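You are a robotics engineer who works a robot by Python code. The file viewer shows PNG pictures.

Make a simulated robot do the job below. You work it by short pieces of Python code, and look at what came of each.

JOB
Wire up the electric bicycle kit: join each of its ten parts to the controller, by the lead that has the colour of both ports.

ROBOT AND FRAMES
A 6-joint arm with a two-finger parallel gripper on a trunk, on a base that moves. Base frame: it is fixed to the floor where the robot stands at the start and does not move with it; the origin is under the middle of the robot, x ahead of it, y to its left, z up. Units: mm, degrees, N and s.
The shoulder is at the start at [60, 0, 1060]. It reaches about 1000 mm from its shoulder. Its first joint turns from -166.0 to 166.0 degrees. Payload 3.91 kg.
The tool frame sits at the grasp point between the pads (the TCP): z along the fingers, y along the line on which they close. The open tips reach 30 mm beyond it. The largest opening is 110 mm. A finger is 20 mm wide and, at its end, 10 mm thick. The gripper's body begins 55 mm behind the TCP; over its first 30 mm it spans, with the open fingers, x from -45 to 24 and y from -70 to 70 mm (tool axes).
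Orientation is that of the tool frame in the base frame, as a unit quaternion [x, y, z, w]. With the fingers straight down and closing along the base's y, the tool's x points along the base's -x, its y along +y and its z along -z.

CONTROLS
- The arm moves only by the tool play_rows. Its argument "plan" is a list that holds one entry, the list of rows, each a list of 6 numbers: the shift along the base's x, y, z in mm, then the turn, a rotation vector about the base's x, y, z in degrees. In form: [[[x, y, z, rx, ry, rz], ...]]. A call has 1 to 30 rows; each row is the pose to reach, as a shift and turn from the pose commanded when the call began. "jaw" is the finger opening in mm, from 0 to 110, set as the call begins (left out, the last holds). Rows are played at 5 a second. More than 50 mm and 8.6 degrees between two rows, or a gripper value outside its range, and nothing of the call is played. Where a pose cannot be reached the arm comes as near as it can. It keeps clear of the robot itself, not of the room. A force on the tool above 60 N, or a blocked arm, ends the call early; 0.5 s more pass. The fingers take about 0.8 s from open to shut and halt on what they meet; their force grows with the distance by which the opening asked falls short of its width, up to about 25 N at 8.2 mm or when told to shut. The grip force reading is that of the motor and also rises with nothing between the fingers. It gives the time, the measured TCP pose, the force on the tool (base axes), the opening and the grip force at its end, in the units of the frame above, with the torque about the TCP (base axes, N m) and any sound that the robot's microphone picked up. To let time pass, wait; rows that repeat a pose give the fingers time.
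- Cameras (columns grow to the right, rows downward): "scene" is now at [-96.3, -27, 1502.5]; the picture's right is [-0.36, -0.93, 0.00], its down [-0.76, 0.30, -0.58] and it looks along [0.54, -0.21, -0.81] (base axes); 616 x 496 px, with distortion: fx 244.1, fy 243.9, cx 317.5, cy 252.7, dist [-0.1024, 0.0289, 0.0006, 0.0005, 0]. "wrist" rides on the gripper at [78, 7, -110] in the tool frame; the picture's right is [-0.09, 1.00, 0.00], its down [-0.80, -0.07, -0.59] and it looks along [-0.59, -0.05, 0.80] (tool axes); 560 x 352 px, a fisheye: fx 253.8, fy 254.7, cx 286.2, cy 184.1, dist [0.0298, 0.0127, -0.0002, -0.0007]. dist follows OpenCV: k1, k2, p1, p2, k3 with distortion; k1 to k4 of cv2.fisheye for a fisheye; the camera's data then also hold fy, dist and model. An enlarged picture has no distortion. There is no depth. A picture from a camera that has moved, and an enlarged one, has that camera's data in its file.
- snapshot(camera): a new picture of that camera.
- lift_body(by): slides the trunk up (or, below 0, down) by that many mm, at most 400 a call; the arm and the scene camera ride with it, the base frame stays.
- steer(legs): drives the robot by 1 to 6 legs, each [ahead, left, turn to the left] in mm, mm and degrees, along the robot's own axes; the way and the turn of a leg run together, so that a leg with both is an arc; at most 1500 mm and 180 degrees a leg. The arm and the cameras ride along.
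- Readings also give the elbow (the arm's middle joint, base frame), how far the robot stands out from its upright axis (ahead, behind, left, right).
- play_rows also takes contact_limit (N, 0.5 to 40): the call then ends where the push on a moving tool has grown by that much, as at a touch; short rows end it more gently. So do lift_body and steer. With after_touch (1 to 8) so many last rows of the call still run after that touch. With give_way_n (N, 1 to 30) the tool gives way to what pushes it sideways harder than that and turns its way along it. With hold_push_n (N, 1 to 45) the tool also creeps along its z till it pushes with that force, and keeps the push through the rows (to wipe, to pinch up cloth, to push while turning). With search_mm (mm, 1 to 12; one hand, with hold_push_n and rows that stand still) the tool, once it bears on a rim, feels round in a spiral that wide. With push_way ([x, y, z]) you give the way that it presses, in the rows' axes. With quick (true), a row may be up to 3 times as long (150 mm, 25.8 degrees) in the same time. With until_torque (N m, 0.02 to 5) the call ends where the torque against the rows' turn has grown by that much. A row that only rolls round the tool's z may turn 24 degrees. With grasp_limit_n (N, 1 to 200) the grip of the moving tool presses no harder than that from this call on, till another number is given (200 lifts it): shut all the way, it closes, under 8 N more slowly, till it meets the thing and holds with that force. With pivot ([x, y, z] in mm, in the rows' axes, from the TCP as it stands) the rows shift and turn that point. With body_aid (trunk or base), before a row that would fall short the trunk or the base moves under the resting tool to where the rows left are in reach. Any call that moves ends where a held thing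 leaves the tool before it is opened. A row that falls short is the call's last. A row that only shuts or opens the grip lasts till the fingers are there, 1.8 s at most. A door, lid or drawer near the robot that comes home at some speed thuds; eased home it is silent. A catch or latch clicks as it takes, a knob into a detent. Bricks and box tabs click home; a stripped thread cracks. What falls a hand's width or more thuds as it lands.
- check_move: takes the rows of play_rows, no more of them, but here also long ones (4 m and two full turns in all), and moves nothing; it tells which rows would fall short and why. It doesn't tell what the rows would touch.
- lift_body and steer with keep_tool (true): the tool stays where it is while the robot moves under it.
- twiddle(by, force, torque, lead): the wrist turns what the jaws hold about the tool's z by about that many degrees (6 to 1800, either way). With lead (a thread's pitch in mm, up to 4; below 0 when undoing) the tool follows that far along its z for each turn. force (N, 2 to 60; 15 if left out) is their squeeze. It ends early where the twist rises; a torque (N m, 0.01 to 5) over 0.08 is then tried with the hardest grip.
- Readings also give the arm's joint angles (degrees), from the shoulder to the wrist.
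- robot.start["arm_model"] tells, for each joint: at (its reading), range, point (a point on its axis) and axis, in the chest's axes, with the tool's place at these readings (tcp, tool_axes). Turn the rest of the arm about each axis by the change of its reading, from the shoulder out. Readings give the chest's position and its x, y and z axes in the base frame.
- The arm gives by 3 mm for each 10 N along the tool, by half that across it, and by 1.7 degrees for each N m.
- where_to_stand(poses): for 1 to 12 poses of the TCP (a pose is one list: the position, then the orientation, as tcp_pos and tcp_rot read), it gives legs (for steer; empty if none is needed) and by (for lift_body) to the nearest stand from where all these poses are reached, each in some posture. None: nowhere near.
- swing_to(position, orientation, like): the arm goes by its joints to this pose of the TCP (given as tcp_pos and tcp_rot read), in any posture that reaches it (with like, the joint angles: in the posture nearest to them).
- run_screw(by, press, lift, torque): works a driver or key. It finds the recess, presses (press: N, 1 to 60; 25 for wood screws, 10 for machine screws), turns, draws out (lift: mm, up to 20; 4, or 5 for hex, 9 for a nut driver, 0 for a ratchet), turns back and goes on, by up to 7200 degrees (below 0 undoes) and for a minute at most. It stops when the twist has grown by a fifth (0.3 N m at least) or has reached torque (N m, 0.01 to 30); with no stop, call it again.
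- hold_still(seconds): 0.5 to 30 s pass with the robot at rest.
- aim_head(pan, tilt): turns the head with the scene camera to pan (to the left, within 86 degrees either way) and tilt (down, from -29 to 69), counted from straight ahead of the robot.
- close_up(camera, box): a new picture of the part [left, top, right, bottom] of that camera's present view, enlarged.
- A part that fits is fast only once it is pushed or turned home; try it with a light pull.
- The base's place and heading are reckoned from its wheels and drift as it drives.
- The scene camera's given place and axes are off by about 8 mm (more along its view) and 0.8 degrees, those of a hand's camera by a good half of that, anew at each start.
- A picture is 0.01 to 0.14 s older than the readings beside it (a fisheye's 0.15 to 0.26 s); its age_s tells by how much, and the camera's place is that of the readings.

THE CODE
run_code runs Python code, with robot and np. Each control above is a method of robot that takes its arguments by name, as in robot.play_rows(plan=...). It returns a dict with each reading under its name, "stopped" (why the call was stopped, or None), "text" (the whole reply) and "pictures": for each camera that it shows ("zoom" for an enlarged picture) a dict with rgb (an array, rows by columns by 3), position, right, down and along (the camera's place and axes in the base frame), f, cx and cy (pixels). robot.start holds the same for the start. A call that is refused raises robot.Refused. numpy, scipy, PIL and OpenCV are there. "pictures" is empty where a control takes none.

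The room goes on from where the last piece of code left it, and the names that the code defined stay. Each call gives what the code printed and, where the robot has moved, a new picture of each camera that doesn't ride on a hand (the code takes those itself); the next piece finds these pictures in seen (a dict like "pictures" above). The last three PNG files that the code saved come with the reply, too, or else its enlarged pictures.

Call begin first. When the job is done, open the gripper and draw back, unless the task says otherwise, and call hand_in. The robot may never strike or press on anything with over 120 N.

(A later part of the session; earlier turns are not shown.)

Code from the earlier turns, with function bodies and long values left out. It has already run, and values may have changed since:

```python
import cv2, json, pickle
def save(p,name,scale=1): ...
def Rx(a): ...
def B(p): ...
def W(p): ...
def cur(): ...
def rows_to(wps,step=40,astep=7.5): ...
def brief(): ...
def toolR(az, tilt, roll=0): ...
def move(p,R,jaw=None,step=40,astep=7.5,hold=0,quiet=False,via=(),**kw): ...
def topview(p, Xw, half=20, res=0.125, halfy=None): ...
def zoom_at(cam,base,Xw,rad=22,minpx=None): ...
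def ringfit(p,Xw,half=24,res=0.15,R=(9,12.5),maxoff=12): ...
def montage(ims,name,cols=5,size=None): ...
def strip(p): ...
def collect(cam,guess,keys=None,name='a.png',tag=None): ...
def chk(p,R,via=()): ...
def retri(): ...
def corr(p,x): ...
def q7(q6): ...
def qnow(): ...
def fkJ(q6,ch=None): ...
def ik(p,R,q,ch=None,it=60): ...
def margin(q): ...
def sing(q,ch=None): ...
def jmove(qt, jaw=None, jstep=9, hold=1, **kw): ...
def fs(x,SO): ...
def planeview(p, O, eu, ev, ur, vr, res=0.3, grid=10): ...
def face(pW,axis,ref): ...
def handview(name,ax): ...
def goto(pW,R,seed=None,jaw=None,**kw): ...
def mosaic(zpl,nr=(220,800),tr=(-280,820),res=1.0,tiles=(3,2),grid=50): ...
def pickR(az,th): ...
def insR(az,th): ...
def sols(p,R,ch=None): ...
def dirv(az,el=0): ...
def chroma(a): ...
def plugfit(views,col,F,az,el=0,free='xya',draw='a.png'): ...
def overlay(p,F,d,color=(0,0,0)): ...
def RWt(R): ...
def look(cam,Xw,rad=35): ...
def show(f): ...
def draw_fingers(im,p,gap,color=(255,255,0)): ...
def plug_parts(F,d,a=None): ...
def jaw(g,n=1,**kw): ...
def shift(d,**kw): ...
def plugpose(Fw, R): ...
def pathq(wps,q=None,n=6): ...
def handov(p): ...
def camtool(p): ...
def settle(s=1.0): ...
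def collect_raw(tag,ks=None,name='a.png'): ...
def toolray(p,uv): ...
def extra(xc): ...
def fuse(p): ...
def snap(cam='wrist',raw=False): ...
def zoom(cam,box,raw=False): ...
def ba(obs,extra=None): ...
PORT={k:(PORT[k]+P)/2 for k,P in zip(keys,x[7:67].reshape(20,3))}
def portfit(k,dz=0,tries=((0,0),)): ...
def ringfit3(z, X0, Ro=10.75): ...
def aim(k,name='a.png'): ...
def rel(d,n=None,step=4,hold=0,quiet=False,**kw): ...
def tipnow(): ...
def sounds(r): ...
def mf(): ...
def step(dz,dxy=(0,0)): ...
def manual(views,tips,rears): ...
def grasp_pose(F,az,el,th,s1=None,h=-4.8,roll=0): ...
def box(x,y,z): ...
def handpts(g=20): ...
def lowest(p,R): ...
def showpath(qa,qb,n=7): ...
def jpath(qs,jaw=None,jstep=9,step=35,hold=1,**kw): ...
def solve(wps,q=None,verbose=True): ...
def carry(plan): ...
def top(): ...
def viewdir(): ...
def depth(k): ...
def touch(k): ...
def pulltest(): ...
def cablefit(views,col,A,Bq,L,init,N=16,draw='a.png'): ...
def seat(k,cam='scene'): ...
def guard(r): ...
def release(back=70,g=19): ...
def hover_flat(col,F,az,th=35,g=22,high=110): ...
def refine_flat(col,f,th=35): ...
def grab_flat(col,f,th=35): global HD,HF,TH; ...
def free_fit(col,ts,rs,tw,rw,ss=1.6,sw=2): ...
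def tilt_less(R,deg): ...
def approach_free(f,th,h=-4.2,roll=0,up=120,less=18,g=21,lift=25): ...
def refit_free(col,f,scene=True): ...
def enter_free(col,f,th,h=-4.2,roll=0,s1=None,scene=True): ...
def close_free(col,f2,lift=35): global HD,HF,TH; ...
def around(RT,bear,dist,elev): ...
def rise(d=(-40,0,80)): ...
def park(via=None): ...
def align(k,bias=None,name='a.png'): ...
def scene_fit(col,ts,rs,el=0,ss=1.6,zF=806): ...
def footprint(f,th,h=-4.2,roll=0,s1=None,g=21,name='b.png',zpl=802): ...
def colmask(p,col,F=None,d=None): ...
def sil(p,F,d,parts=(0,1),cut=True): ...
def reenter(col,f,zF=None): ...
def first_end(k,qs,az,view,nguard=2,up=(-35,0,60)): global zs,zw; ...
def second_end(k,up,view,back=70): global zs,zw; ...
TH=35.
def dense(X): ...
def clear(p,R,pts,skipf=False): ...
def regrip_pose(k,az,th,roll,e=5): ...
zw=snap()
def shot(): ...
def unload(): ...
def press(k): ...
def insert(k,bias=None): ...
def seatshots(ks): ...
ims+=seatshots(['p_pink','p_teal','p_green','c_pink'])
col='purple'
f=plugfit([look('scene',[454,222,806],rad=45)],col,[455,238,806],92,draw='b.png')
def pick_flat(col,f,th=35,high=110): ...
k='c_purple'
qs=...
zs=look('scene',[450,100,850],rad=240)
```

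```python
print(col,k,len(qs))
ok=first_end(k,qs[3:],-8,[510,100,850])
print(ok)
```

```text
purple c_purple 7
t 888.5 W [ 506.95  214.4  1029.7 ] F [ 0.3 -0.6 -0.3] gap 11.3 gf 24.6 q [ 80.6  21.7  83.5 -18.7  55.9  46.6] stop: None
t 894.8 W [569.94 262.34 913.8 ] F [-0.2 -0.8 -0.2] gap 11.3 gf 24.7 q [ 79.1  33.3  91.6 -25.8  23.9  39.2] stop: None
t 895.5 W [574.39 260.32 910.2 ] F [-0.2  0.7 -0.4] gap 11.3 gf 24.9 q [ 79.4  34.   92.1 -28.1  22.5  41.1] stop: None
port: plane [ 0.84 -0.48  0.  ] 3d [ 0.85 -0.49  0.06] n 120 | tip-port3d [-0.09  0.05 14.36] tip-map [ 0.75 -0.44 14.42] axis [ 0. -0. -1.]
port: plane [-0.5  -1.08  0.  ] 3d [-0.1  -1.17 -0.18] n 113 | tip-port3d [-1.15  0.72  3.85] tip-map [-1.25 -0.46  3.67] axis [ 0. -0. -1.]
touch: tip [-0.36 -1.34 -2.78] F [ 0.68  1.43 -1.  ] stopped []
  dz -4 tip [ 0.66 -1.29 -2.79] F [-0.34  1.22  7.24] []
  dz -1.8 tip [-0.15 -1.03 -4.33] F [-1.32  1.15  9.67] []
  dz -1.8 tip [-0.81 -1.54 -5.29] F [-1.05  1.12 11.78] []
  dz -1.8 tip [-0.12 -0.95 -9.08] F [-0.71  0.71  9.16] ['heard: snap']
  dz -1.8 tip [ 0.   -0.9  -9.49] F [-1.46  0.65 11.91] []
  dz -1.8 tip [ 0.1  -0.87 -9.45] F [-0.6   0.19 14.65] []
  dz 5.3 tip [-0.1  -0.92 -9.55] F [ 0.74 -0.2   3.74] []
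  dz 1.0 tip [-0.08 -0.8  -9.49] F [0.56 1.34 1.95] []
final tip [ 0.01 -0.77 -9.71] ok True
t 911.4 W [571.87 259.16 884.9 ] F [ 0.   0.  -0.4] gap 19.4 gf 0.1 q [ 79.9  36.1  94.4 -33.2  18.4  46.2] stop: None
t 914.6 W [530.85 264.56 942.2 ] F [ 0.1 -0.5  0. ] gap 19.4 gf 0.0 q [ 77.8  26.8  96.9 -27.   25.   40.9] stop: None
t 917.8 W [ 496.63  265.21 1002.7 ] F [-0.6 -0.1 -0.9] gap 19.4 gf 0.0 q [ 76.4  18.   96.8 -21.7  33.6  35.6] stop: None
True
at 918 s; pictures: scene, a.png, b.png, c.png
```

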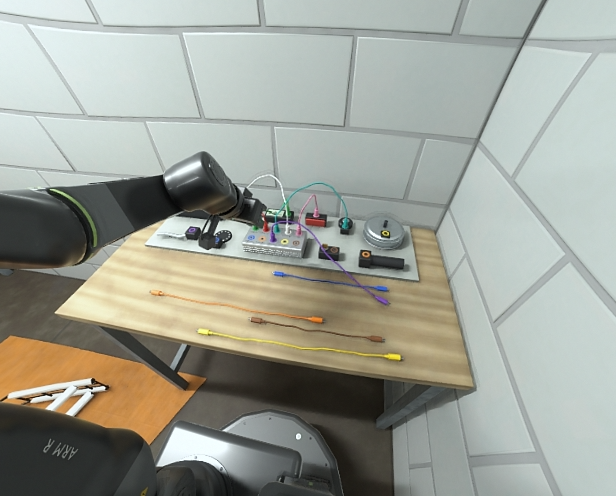

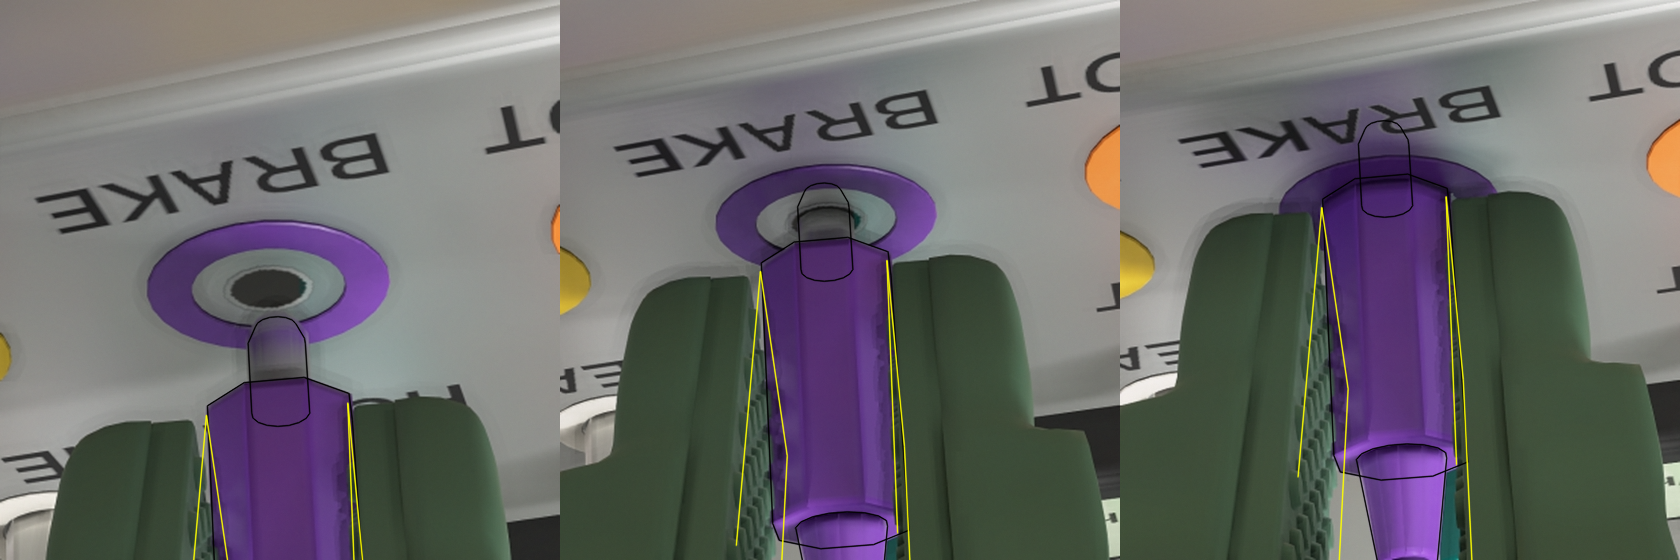

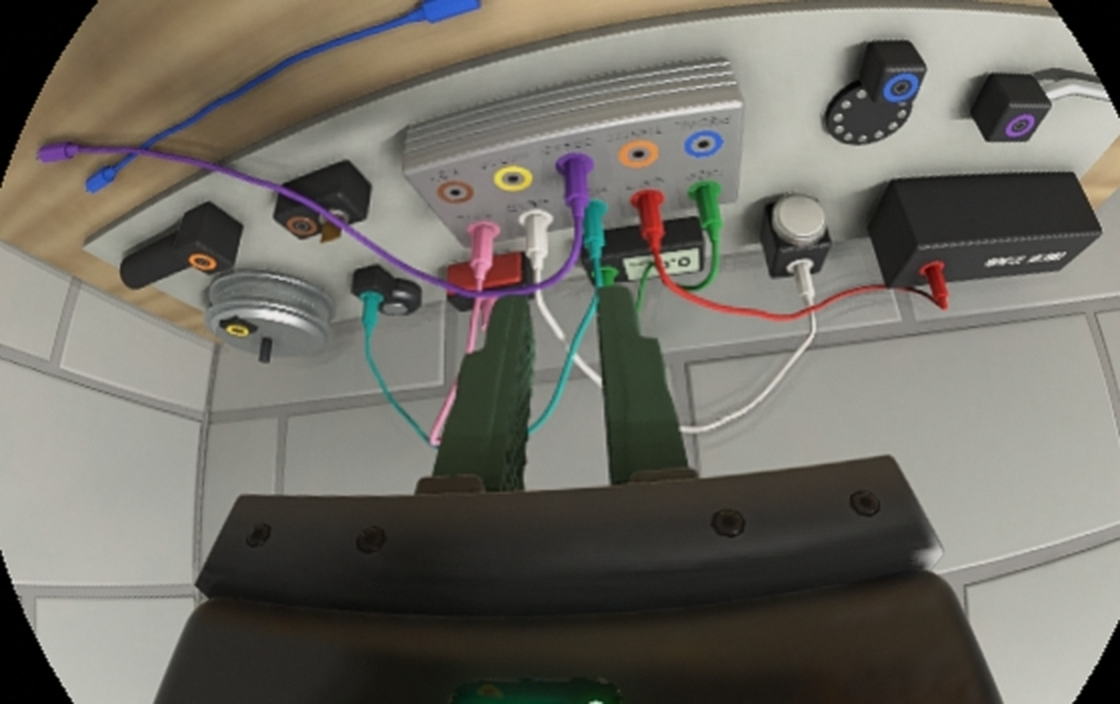

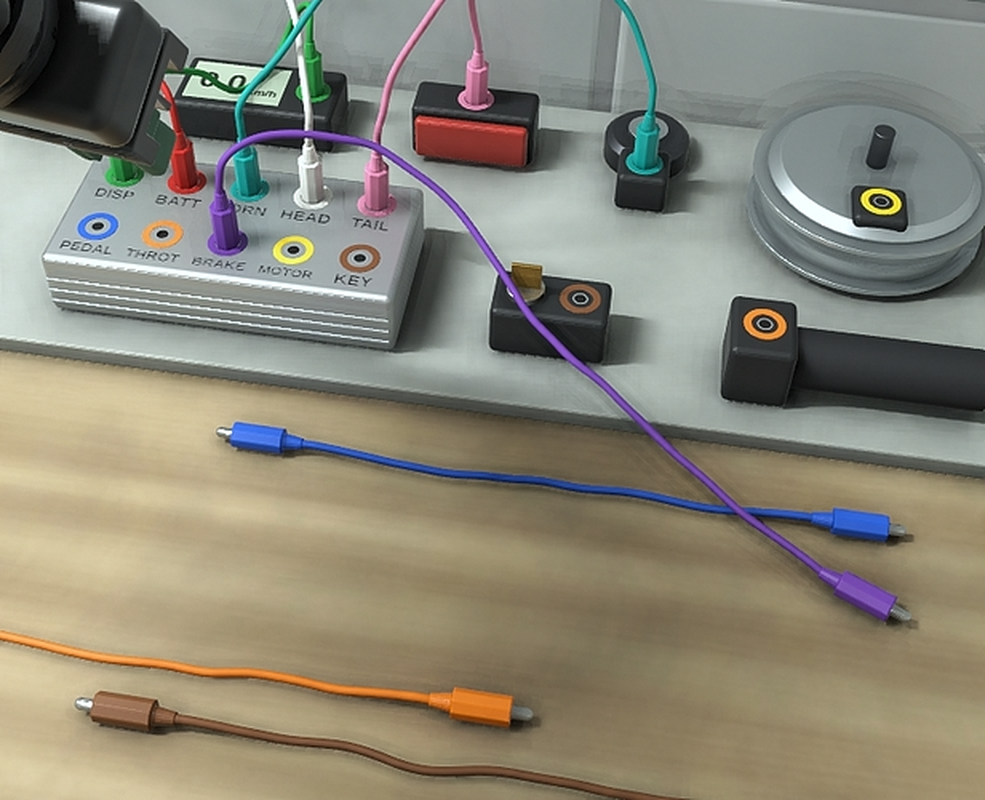

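```python
f=scene_fit(col,(908,617),(835,583),el=0)
print(f)
```

```text
[456.96 -95.68 806.  ] -110.69177469423062 35.603419677010606
{'F': array([456.33, -97.11, 806.  ]), 'az': -114.43, 'el': 0.0, 'score': 0.96}
{'F': array([456.33, -97.11, 806.  ]), 'az': np.float64(-114.42657780047884), 'el': 0, 'score': np.float64(0.9646013351625865), 'ims': [array([[[135, 120,  91],
        [133, 118,  90],
        [131, 116,  88],
        ...,
        [ 83,  85,  78],
        [ 83,  85,  78],
        [ 81,  84,  77]],

       [[134, 119,  91],
        [132, 116,  89],
        [130, 114,  88],
        ...,
        [ 81,  83,  76],
        [ 80,  82,  76],
        [ 81,  84,  77]],

       [[133, 118,  90],
        [132, 117,  89],
        [130, 114,  88],
        ...,
        [ 76,  79,  73],
        [ 77,  80,  74],
        [ 77,  79,  74]],

       ...,

       [[141, 125,  94],
        [141, 126,  95],
        [140, 125,  94],
        ...,
        [163, 154, 119],
        [163, 154, 119],
        [163, 153, 119]],

       [[140, 124,  94],
        [139, 123,  93],
        [138, 123,  93],
        ...,
        [162, 153, 118],
        [163, 153, 118],
        [164, 154, 119]],

       [[140, 124,  95],
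        [139, 124,  94],
        [140, 124,  94],
        ...,
        [164, 153, 119],
        [165, 154, 119],
        [165, 154, 118]]], shape=(500, 616, 3), dtype=uint8)]}
at 918 s; pictures: a.png
```

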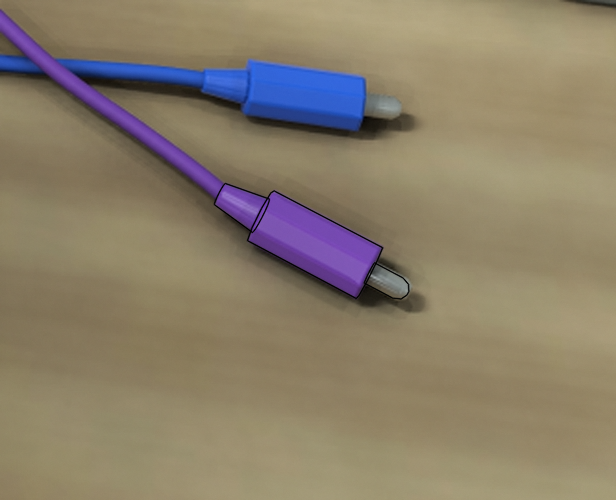

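```python
A=PORT['c_purple']+[0,0,37];Bq=f['F']-dirv(f['az'])*37
X=cablefit([zw,zs],col,A,Bq,421,[[590,250,940],[580,190,950],[540,90,880],[500,0,825]],N=20)
print(X.round(0))
for th in (35,42):
    p,R=grasp_pose(f['F'],f['az'],0,th,h=-5.2)
    P=W(B(p)+handpts()@R.T);print(th,P[P[:,0]>545].round(0))
    L=(B(X)-B(p))@R;print(L[-10:].round(0))
    print(solve([(p,R)]))
```

```text
[[592. 258. 889.]
 [586. 255. 909.]
 [586. 243. 925.]
 [594. 224. 926.]
 [605. 208. 919.]
 [615. 191. 911.]
 [620. 174. 902.]
 [616. 155. 892.]
 [607. 138. 882.]
 [596. 123. 872.]
 [584. 108. 861.]
 [573.  93. 851.]
 [562.  77. 842.]
 [551.  60. 835.]
 [540.  43. 828.]
 [529.  26. 823.]
 [517.   8. 818.]
 [505.  -9. 814.]
 [494. -27. 812.]
 [484. -46. 810.]
 [472. -63. 806.]]
35 [[546. -35. 839.]
 [562.   0. 866.]
 [551. -24. 904.]]
[[ -87.  -27. -167.]
 [ -83.  -24. -146.]
 [ -78.  -21. -126.]
 [ -71.  -19. -105.]
 [ -64.  -15.  -85.]
 [ -56.  -12.  -66.]
 [ -47.   -8.  -47.]
 [ -37.   -5.  -28.]
 [ -26.   -4.  -10.]
 [ -18.    0.   10.]]
[102.  57.  79. -57.  73. -46.] sing 53 lowz 801 maxn 568
[array([101.87,  56.75,  78.86, -57.  ,  72.94, -45.58])]
42 [[559.  -6. 880.]
 [547. -34. 914.]]
[[-109.  -27. -155.]
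 [-102.  -24. -135.]
 [ -95.  -21. -115.]
 [ -86.  -19.  -95.]
 [ -77.  -15.  -76.]
 [ -66.  -12.  -58.]
 [ -55.   -8.  -40.]
 [ -43.   -5.  -23.]
 [ -29.   -4.   -6.]
 [ -19.    0.   12.]]
[103.  55.  79. -51.  69. -50.] sing 53 lowz 801 maxn 565
[array([102.99,  54.51,  78.56, -51.42,  69.08, -50.05])]
at 918 s; pictures: a.png
```

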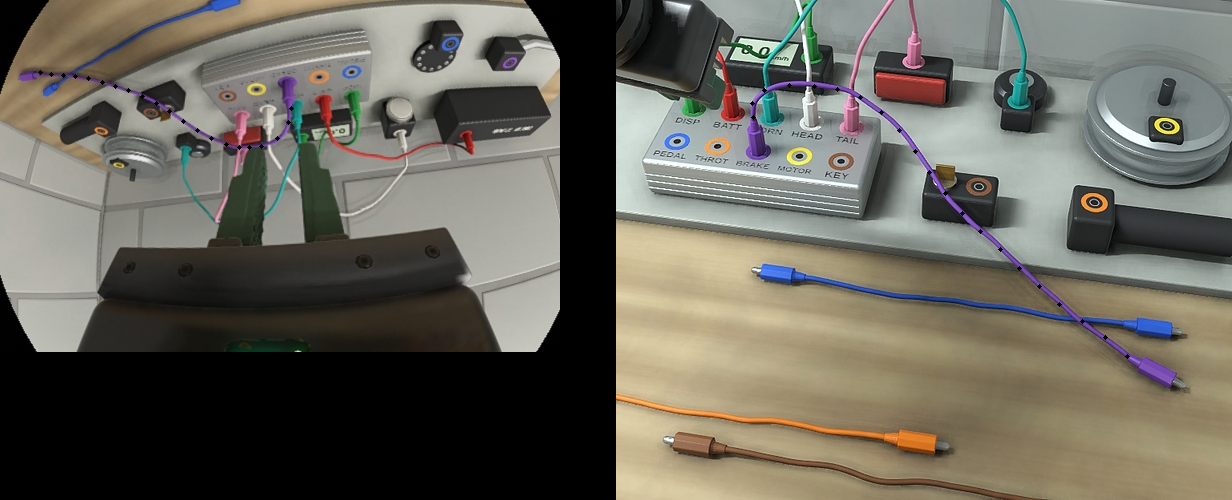

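```python
approach_free(f,38,h=-5.2,less=15,g=21,up=130)
f=refit_free(col,f)
footprint(f,38,h=-5.2)
```

```text
[ 76.  16.  94. -20.  38.  34.] sing 53 lowz 972 maxn 525
[102.  42.  68. -37.  81. -69.] sing 58 lowz 948 maxn 568
[100.  51.  76. -49.  75. -54.] sing 102 lowz 851 maxn 572
[ 99.  54.  77. -52.  75. -49.] sing 101 lowz 822 maxn 572
t 922.7 W [481.02 -38.82 980.3 ] F [-0.6 -0.2  0.5] gap 21.1 gf 0.1 q [101.8  41.5  68.1 -36.4  81.3 -68.9] stop: None
t 928.4 W [482.24 -38.83 848.2 ] F [-0.3 -0.7  0.3] gap 21.1 gf 0.0 q [ 99.5  54.1  77.5 -52.4  74.5 -48.5] stop: None
{'F': array([457.37, -97.86, 804.53]), 'az': -114.53, 'el': 0.47, 'score': 0.93}
[[454.87 -78.06 799.19]
 [444.86 -73.49 799.19]]
[[473.97 -86.78 799.19]
 [483.98 -91.34 799.19]]
at 929 s; pictures: scene, a.png, b.png
```

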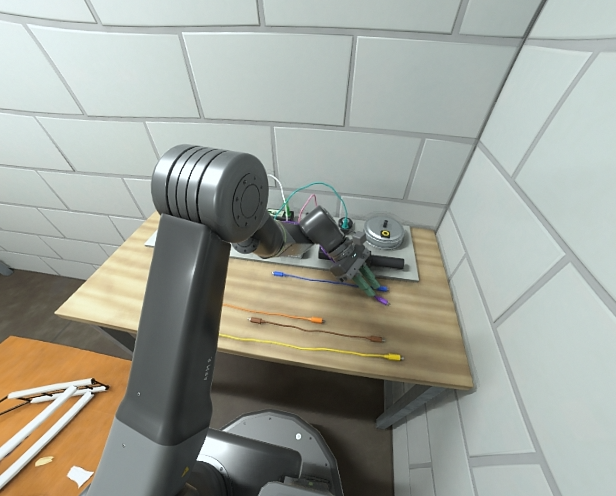

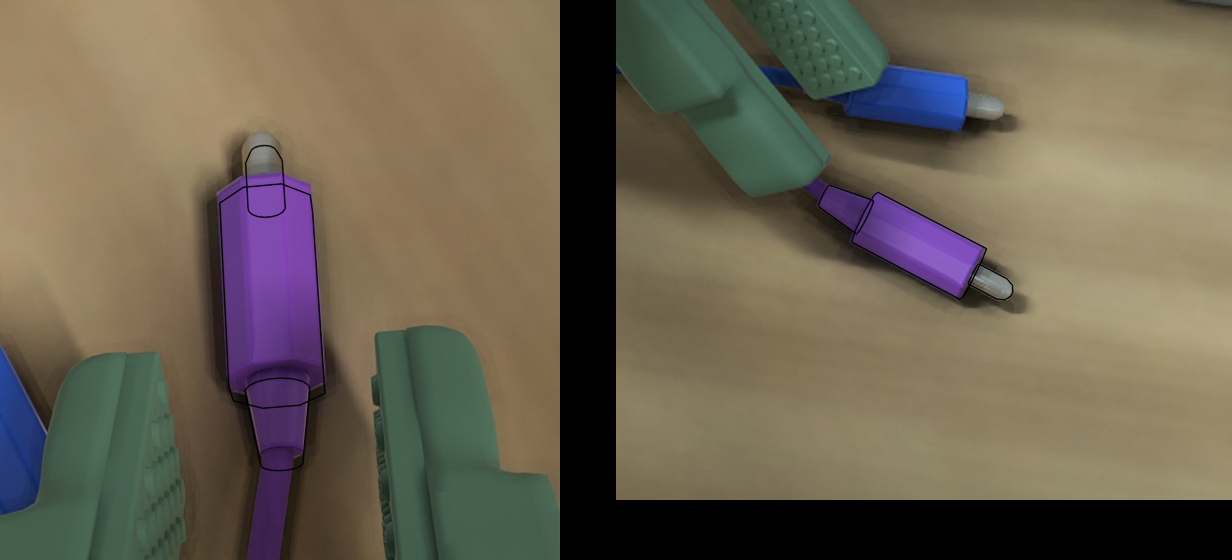

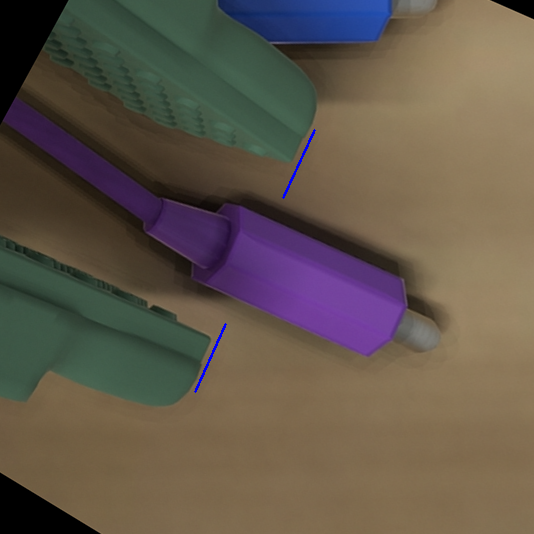

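```python
f['F'][2]=806;f['el']=0
grab_flat(col,f,38)
zs=look('scene',[540,100,860],rad=230);save(zs,'c.png',1.6)
```

```text
{'F': array([457.42, -97.51, 806.  ]), 'az': -114.05, 'el': 0.0, 'score': 0.95}
corr [ -0.37   0.57 -13.64]
corner z 800.6772358392607 True
{'F': array([457.3 , -99.35, 806.68]), 'az': -114.21, 'el': 0.0, 'score': 0.91}
in hand [ 5.14 -0.61 39.55] [ 0.62 -0.    0.79]
t 935.5 W [471.59 -67.99 827.3 ] F [-0.5 -0.2  0.1] gap 11.2 gf 25.1 q [102.5  55.8  78.7 -54.7  71.  -47.6] stop: None
t 936.9 W [472.93 -62.94 860.9 ] F [ 0.  -0.1  0.6] gap 11.2 gf 25.4 q [102.   52.8  77.7 -53.4  73.6 -50.8] stop: None
slip [ 0.6  -0.44]
finger end above the face 5.098775210093714 TH 38.176679483289156
at 937 s; pictures: scene, a.png, c.png
```

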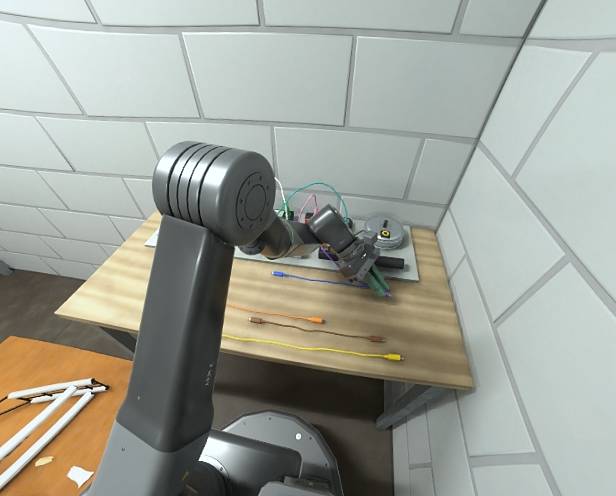

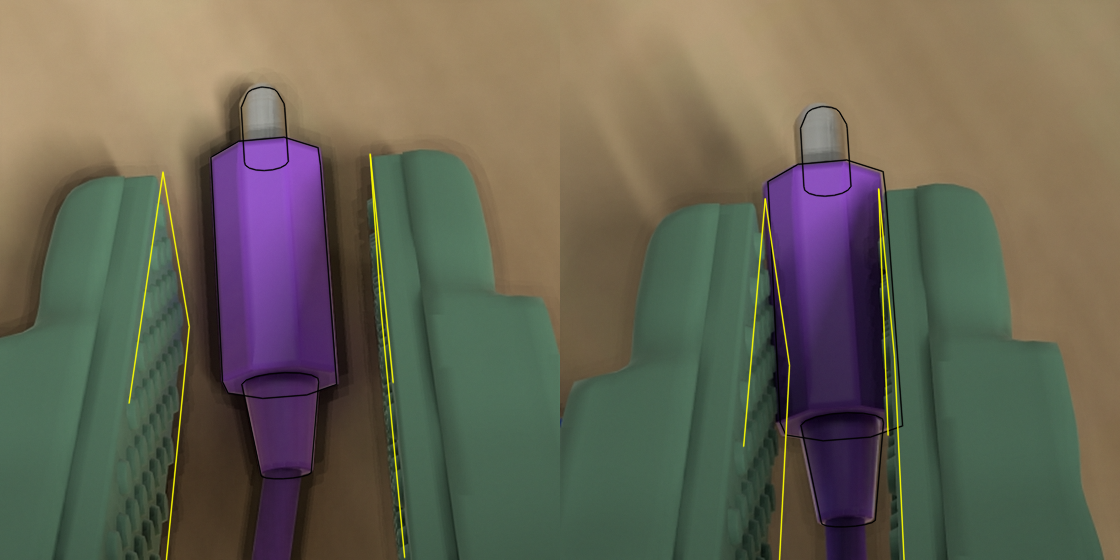

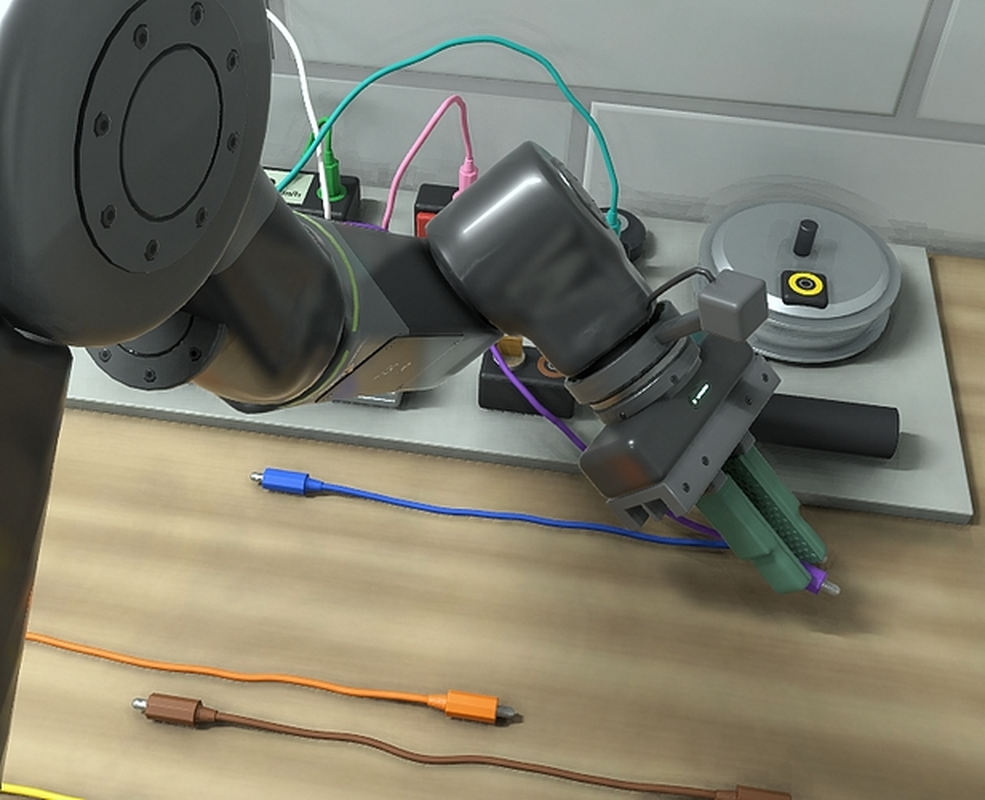

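```python
k='p_purple';RT=PORT['c_purple']+[0,0,37]
plan=[(around(RT,-113,350,10),62,-28),(around(RT,-128,350,24),48,0),(around(RT,-158,350,36),22,10),(around(RT,170,350,38),-5,12),(around(RT,135,352,34),-20,18),(around(RT,102,355,28),-25,30),(around(RT,80,360,22),-22,40),(around(RT,78,350,12),-22,TH),(PORT[k]+[15,8,50],-22,TH),(PORT[k]+[0,0,28],-22,TH)]
for P,a,t in plan: print(P.round(0),a,t)
qs=carry(plan)
```

```text
[457. -60. 914.] 62 -28
[395.   6. 995.] 48 0
[ 329.  152. 1059.] 22 10
[ 320.  306. 1069.] -5 12
[ 385.  464. 1050.] -20 18
[ 527.  564. 1020.] -25 30
[650. 586. 988.] -22 40
[663. 593. 926.] -22 38.176679483289156
[615. 556. 892.] -22 38.176679483289156
[600. 548. 870.] -22 38.176679483289156
[104.  41.  70. -28.  77. -68.] sing 100 lowz 834 maxn 563
[111.  24.  73.  -0.  83. -70.] sing 104 lowz 915 maxn 550
[ 98.   3.  87.   5.  82. -31.] sing 109 lowz 1005 maxn 456
[66. -2. 91. -6. 80. 29.] sing 102 lowz 1068 maxn 371
[ 46.  14.  81. -17.  77.  66.] sing 102 lowz 1058 maxn 410
[ 44.  37.  60. -29.  74.  76.] sing 93 lowz 1026 maxn 543
[ 48.  51.  45. -38.  68.  73.] sing 76 lowz 993 maxn 663
[ 49.  56.  46. -38.  64.  75.] sing 75 lowz 931 maxn 676
[ 49.  49.  65. -43.  54.  84.] sing 75 lowz 897 maxn 676
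[ 49.  48.  71. -45.  51.  89.] sing 73 lowz 875 maxn 628
at 937 s; pictures: none, as the robot has not moved
```

```python
guard(jpath(qs[:2],step=15));guard(jpath(qs[2:5],step=20));settle(.5)
zw=snap();save(zw,'b.png',2)
zs=look('scene',[500,350,930],rad=260);save(zs,'c.png',1.6)
```

```text
t 941.2 W [ 398.39   11.23 1036.4 ] F [ 0.1  0.2 -0.3] gap 11.2 gf 25.3 q [111.   24.4  72.3  -0.3  83.5 -69.6] stop: None
t 948.4 W [ 377.44  467.57 1091.2 ] F [0.  0.4 0.2] gap 11.2 gf 24.4 q [ 46.2  14.2  81.2 -16.4  76.5  65.7] stop: None
at 949 s; pictures: scene, b.png, c.png
```

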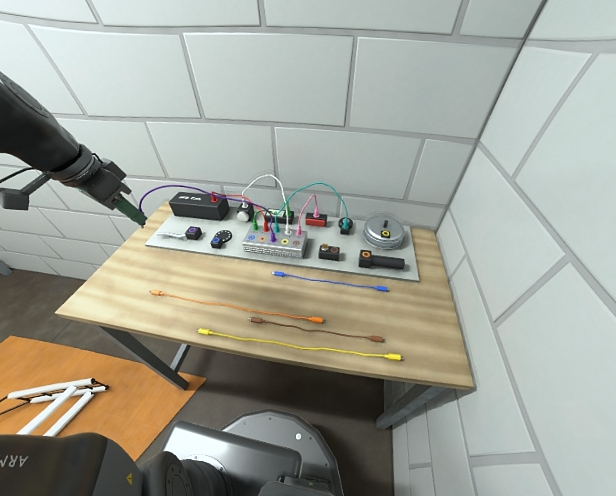

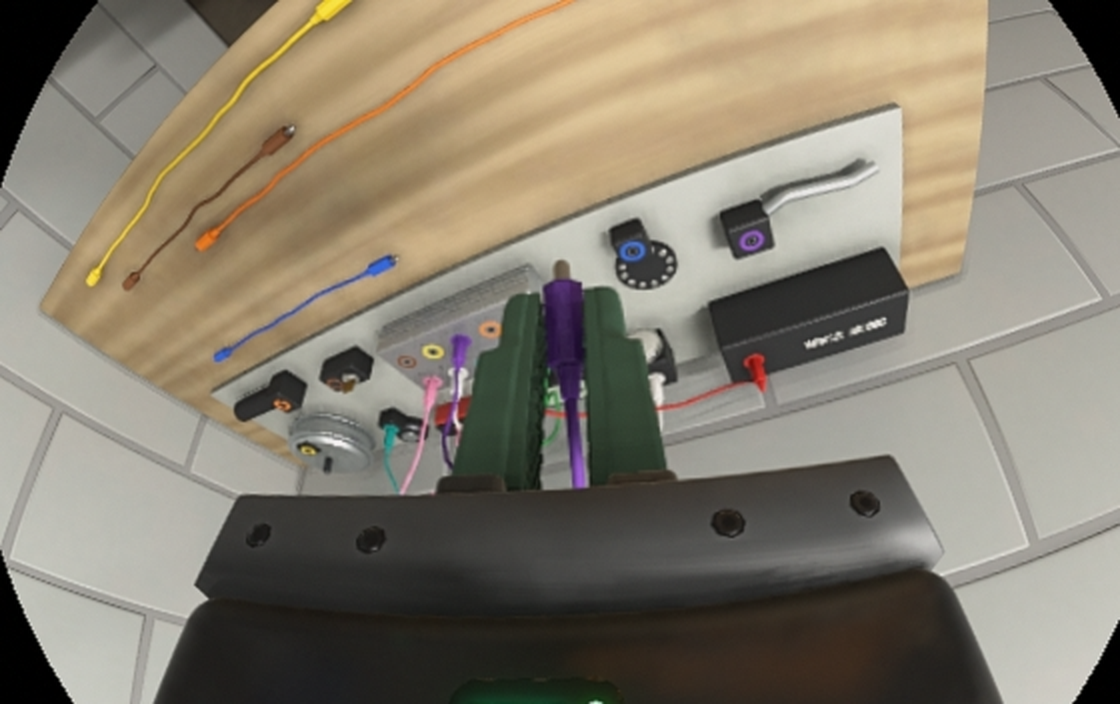

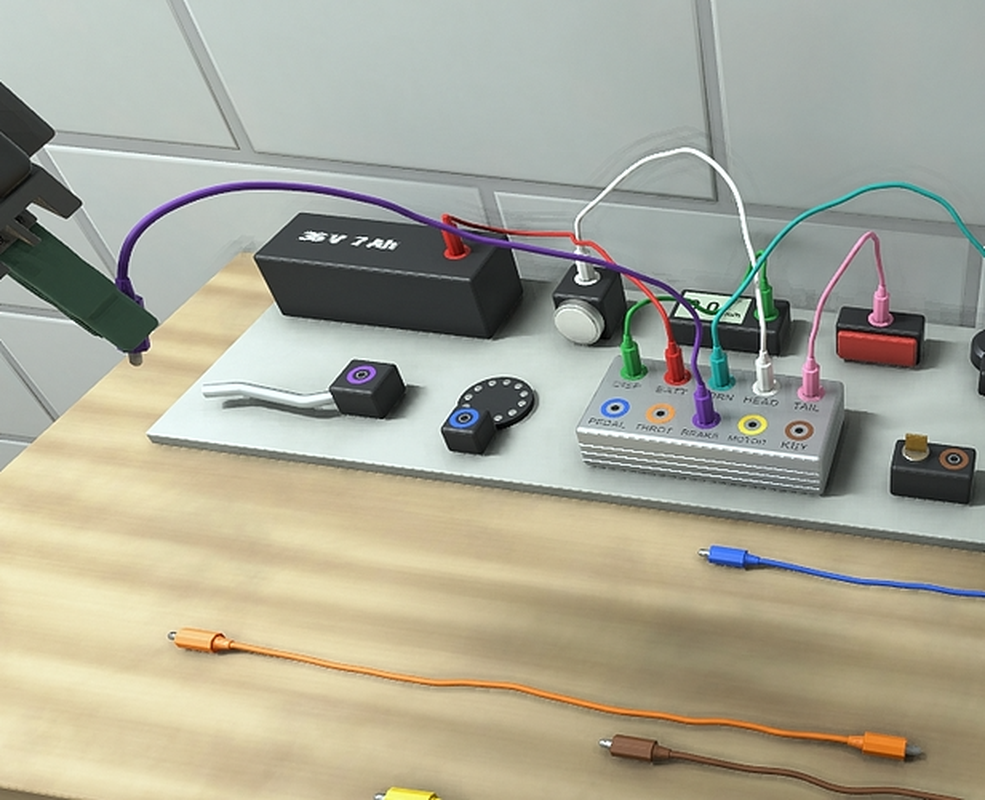

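```python
guard(jpath(qs[5:7],step=15));guard(jpath(qs[7:],step=10,contact_limit=4))
Rv=insR(-22,TH);move(plugpose(PORT[k]+[0,0,22],Rv),Rv,hold=2);settle(.5)
zs=look('scene',[600,400,900],rad=230);save(zs,'c.png',1.6)
X,tip,z=aim(k)
```

```text
t 954.0 W [ 628.34  596.96 1023.4 ] F [-0.4  0.5  0.4] gap 11.2 gf 25.5 q [ 48.2  51.   45.6 -38.6  67.9  73.1] stop: None
t 961.1 W [580.41 556.42 905.7 ] F [-0.1 -0.5  0.6] gap 11.1 gf 24.5 q [ 49.1  48.2  70.6 -44.8  51.   88.4] stop: None
t 961.8 W [580.94 555.07 898.9 ] F [ 0.2 -0.1 -0.5] gap 11.1 gf 25.2 q [ 49.2  48.7  71.1 -45.4  50.3  89.1] stop: None
port: plane [ 0.05 -2.3   0.  ] 3d [-0.2  -2.19  0.18] n 120 | tip-port3d [ 0.07  1.81 13.27] tip-map [-0.13 -0.38 13.46] axis [-0. -0. -1.]
at 962 s; pictures: scene, c.png, a.png
```

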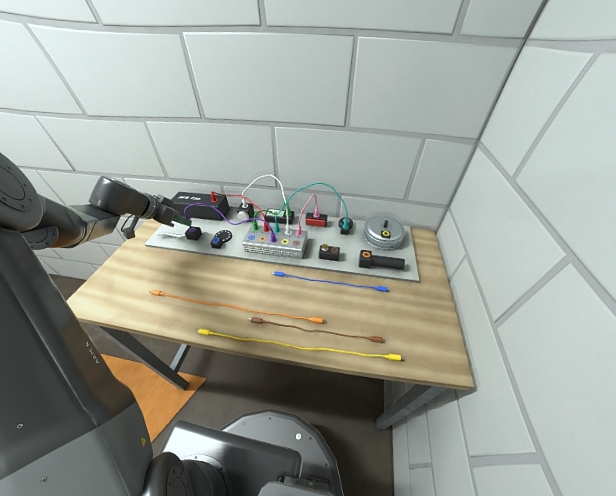

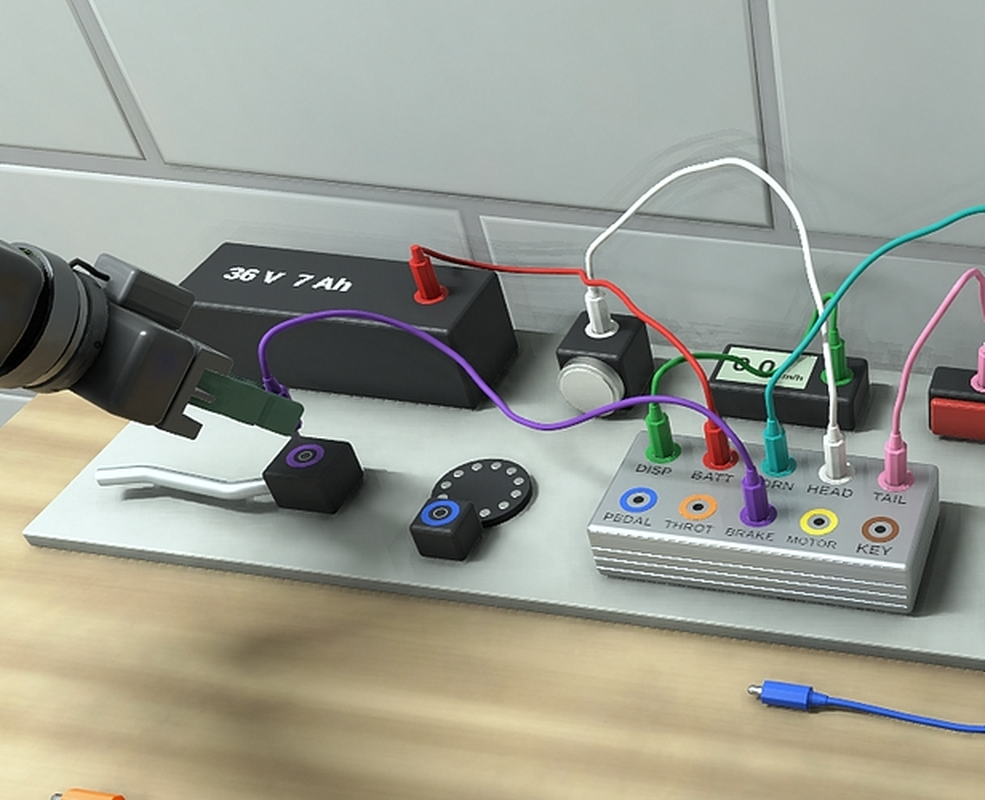

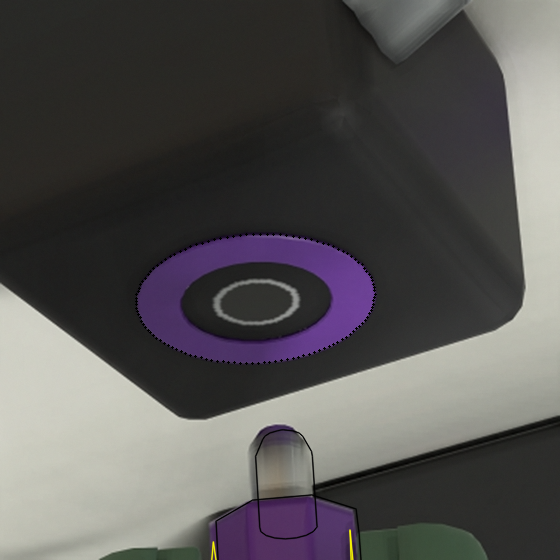

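```python
ok=second_end(k,[-35,10,70],[600,380,860]);print(ok)
```

```text
port: plane [ 0.05 -2.3   0.  ] 3d [-0.18 -2.2   0.17] n 120 | tip-port3d [-0.11  1.45 13.29] tip-map [-0.28 -0.75 13.46] axis [-0. -0. -1.]
port: plane [ 0.22 -0.85  0.  ] 3d [-0.23 -0.64  0.28] n 113 | tip-port3d [ 0.37 -0.11  3.83] tip-map [ 0.14 -0.75  4.1 ] axis [-0. -0. -1.]
touch: tip [-0.88 -0.82 -3.56] F [ 1.02 -0.68 -1.04] stopped []
  dz -4 tip [-0.69 -1.37 -3.16] F [-0.41  0.24  5.59] []
  dz -1.8 tip [-1.12 -0.58 -4.76] F [-0.09 -0.13  7.65] []
  dz -1.8 tip [-0.7  -0.69 -5.27] F [-0.29  0.01 10.92] []
  dz -1.8 tip [-1.41 -0.04 -7.8 ] F [-0.01  0.26  9.2 ] ['heard: snap']
  dz -1.8 tip [-1.5   0.3  -7.86] F [2.19 0.63 8.92] []
  dz -1.8 tip [-1.41  0.36 -8.  ] F [ 3.07 -1.14 12.55] []
  dz -1.8 tip [-1.37  0.26 -8.01] F [ 2.4  -1.64 16.33] []
  dz 6.0 tip [-1.43  0.19 -7.97] F [0.36 0.29 4.2 ] []
  dz 1.0 tip [-1.44  0.33 -7.99] F [2.55 1.68 1.96] []
final tip [-1.3  -0.71 -8.34] ok True
t 978.3 W [579.68 554.49 875.7 ] F [ 0.4 -1.1  1. ] gap 19.3 gf 0.0 q [ 49.4  50.1  73.2 -48.1  47.5  92.7] stop: None
t 981.5 W [538.72 569.74 929.5 ] F [-0.4  0.   0.3] gap 19.3 gf 0.0 q [ 45.4  43.6  74.9 -45.1  53.2  91.3] stop: None
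t 985.2 W [503.82 581.97 999.9 ] F [ 0.4 -0.7 -1. ] gap 19.3 gf 0.0 q [ 41.7  37.2  73.3 -41.6  61.4  87.6] stop: None
t 988.3 W [ 328.39  560.87 1079.7 ] F [0.9 0.6 0.2] gap 19.3 gf 0.0 q [40.  20.9 70.2 -0.5 89.1 49.4] stop: None
True
at 989 s; pictures: scene, a.png, b.png, c.png
```

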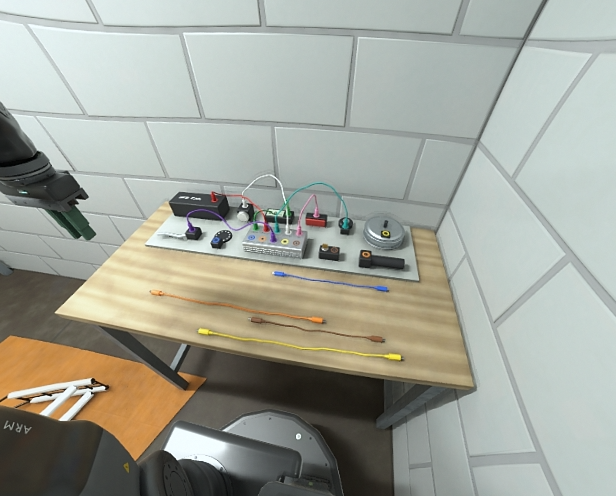

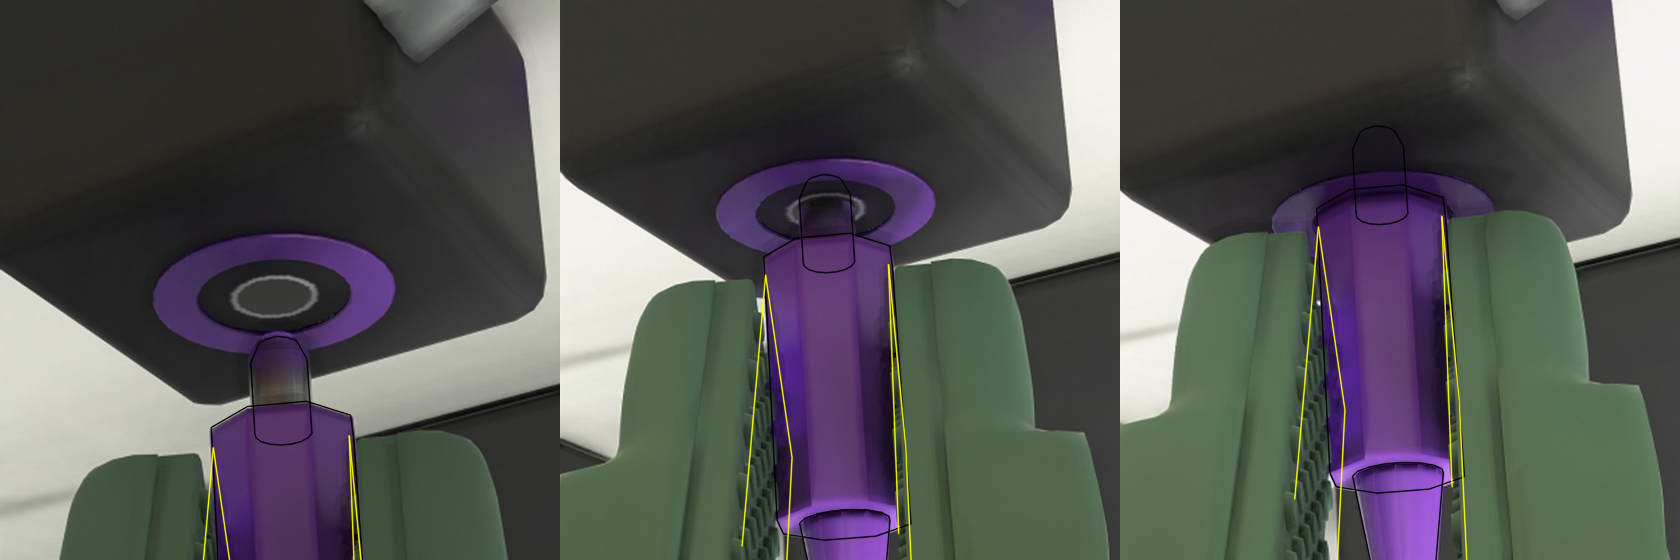

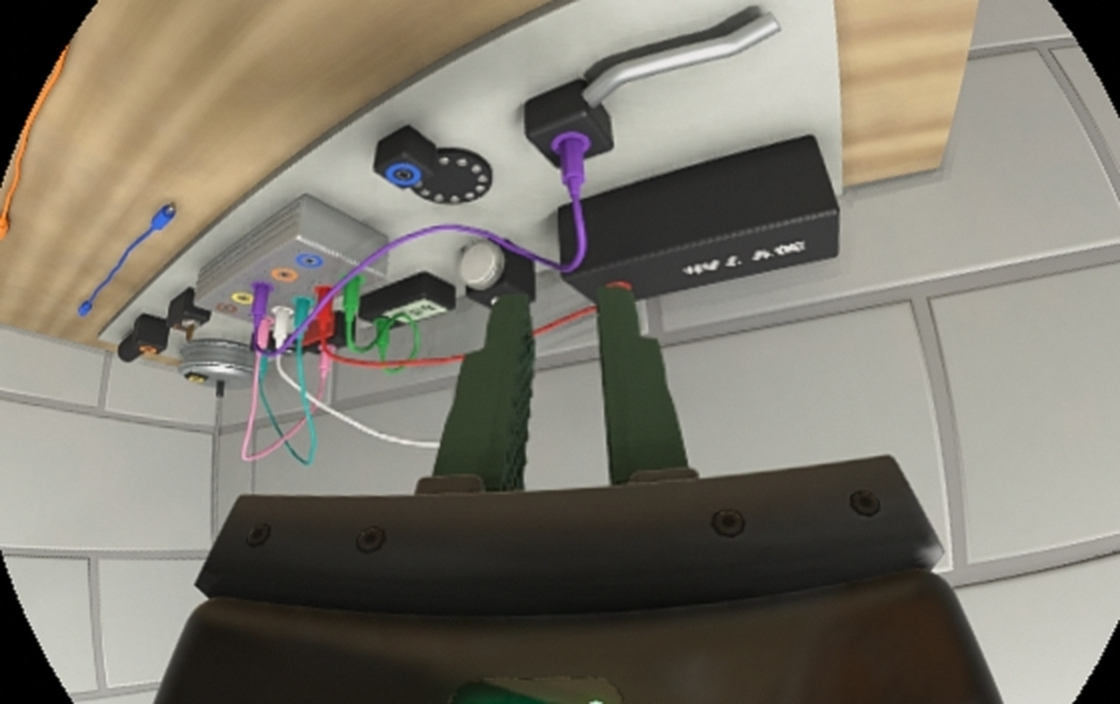

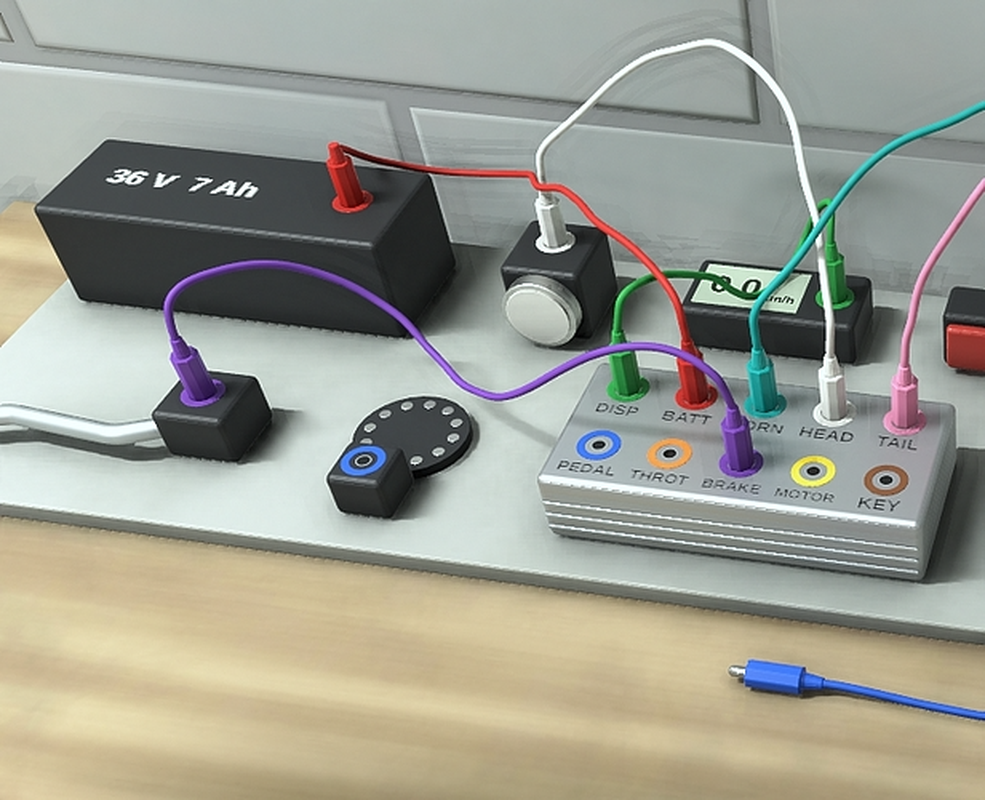

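```python
A=PORT['c_purple']+[0,0,37];Bq=PORT['p_purple']+[0,0,37]
XP=cablefit([zw,zs],'purple',A,Bq,421,[[595,275,920],[610,330,905],[630,400,840],[630,450,880],[615,520,930]],N=20,draw='b.png')
print(XP.round(0))
col='yellow';k='c_yellow'
v=look('scene',[285,347,806],rad=45)
f=plugfit([v],col,[285,360,806],92);show(f)
```

```text
[[592. 258. 889.]
 [589. 266. 908.]
 [592. 285. 917.]
 [590. 306. 918.]
 [587. 326. 911.]
 [588. 343. 899.]
 [593. 360. 885.]
 [599. 376. 871.]
 [607. 393. 858.]
 [619. 409. 848.]
 [633. 425. 841.]
 [647. 442. 841.]
 [659. 458. 848.]
 [667. 475. 858.]
 [670. 492. 870.]
 [665. 508. 881.]
 [652. 521. 892.]
 [636. 528. 901.]
 [618. 536. 907.]
 [603. 545. 899.]
 [600. 548. 879.]]
{'F': array([285.07, 362.24, 806.  ]), 'az': 93.02, 'el': 0.0, 'score': 0.97}
at 989 s; pictures: b.png, a.png
```

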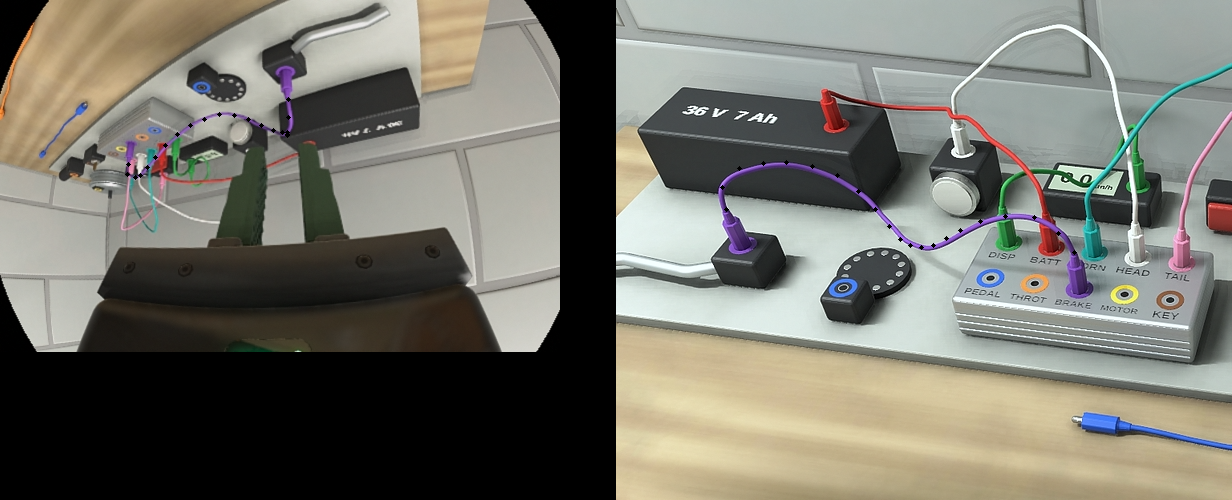

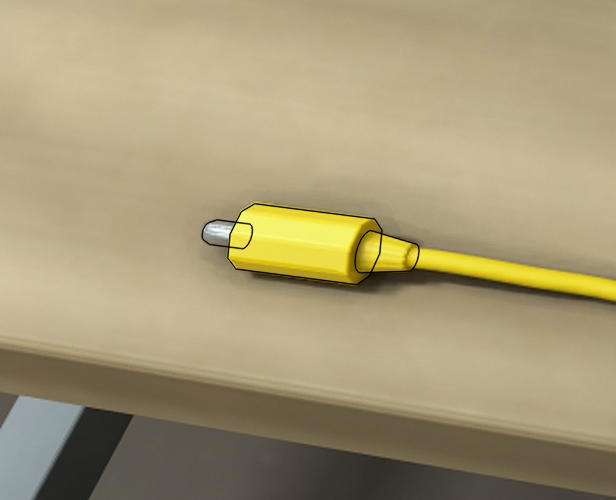

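```python
pick_flat(col,f)
zs=look('scene',[330,120,820],rad=280);save(zs,'c.png',1.6)
```

```text
[102.  16. 103.  53.  85.  58.] low 939 maxn 410
t 993.1 W [286.86 311.01 965.2 ] F [0.1 0.4 0. ] gap 22.1 gf 0.0 q [101.4  16.2 103.3  52.9  84.3  57.4] stop: None
t 994.2 W [285.22 306.91 856.5 ] F [-0.5  0.7  0. ] gap 22.1 gf 0.2 q [102.   31.4 108.   55.3  73.1  41.1] stop: None
{'F': array([284.14, 361.94, 806.  ]), 'az': 92.76, 'el': 0.0, 'score': 0.24}
Traceback (most recent call last):
  File "code117", line 1, in <module>
    pick_flat(col,f)
    ~~~~~~~~~^^^^^^^
  File "code104", line 10, in pick_flat
    grab_flat(col,refine_flat(col,f),th)
                  ~~~~~~~~~~~^^^^^^^
  File "code59", line 21, in refine_flat
    assert f2['score']>.5 and np.linalg.norm(f2['F']-f['F'])<6
           ^^^^^^^^^^^^^^^^^^^^^^^^^^^^^^^^^^^^^^^^^^^^^^^^^^^
AssertionError
at 995 s; pictures: scene, 1493_zoom.png
```

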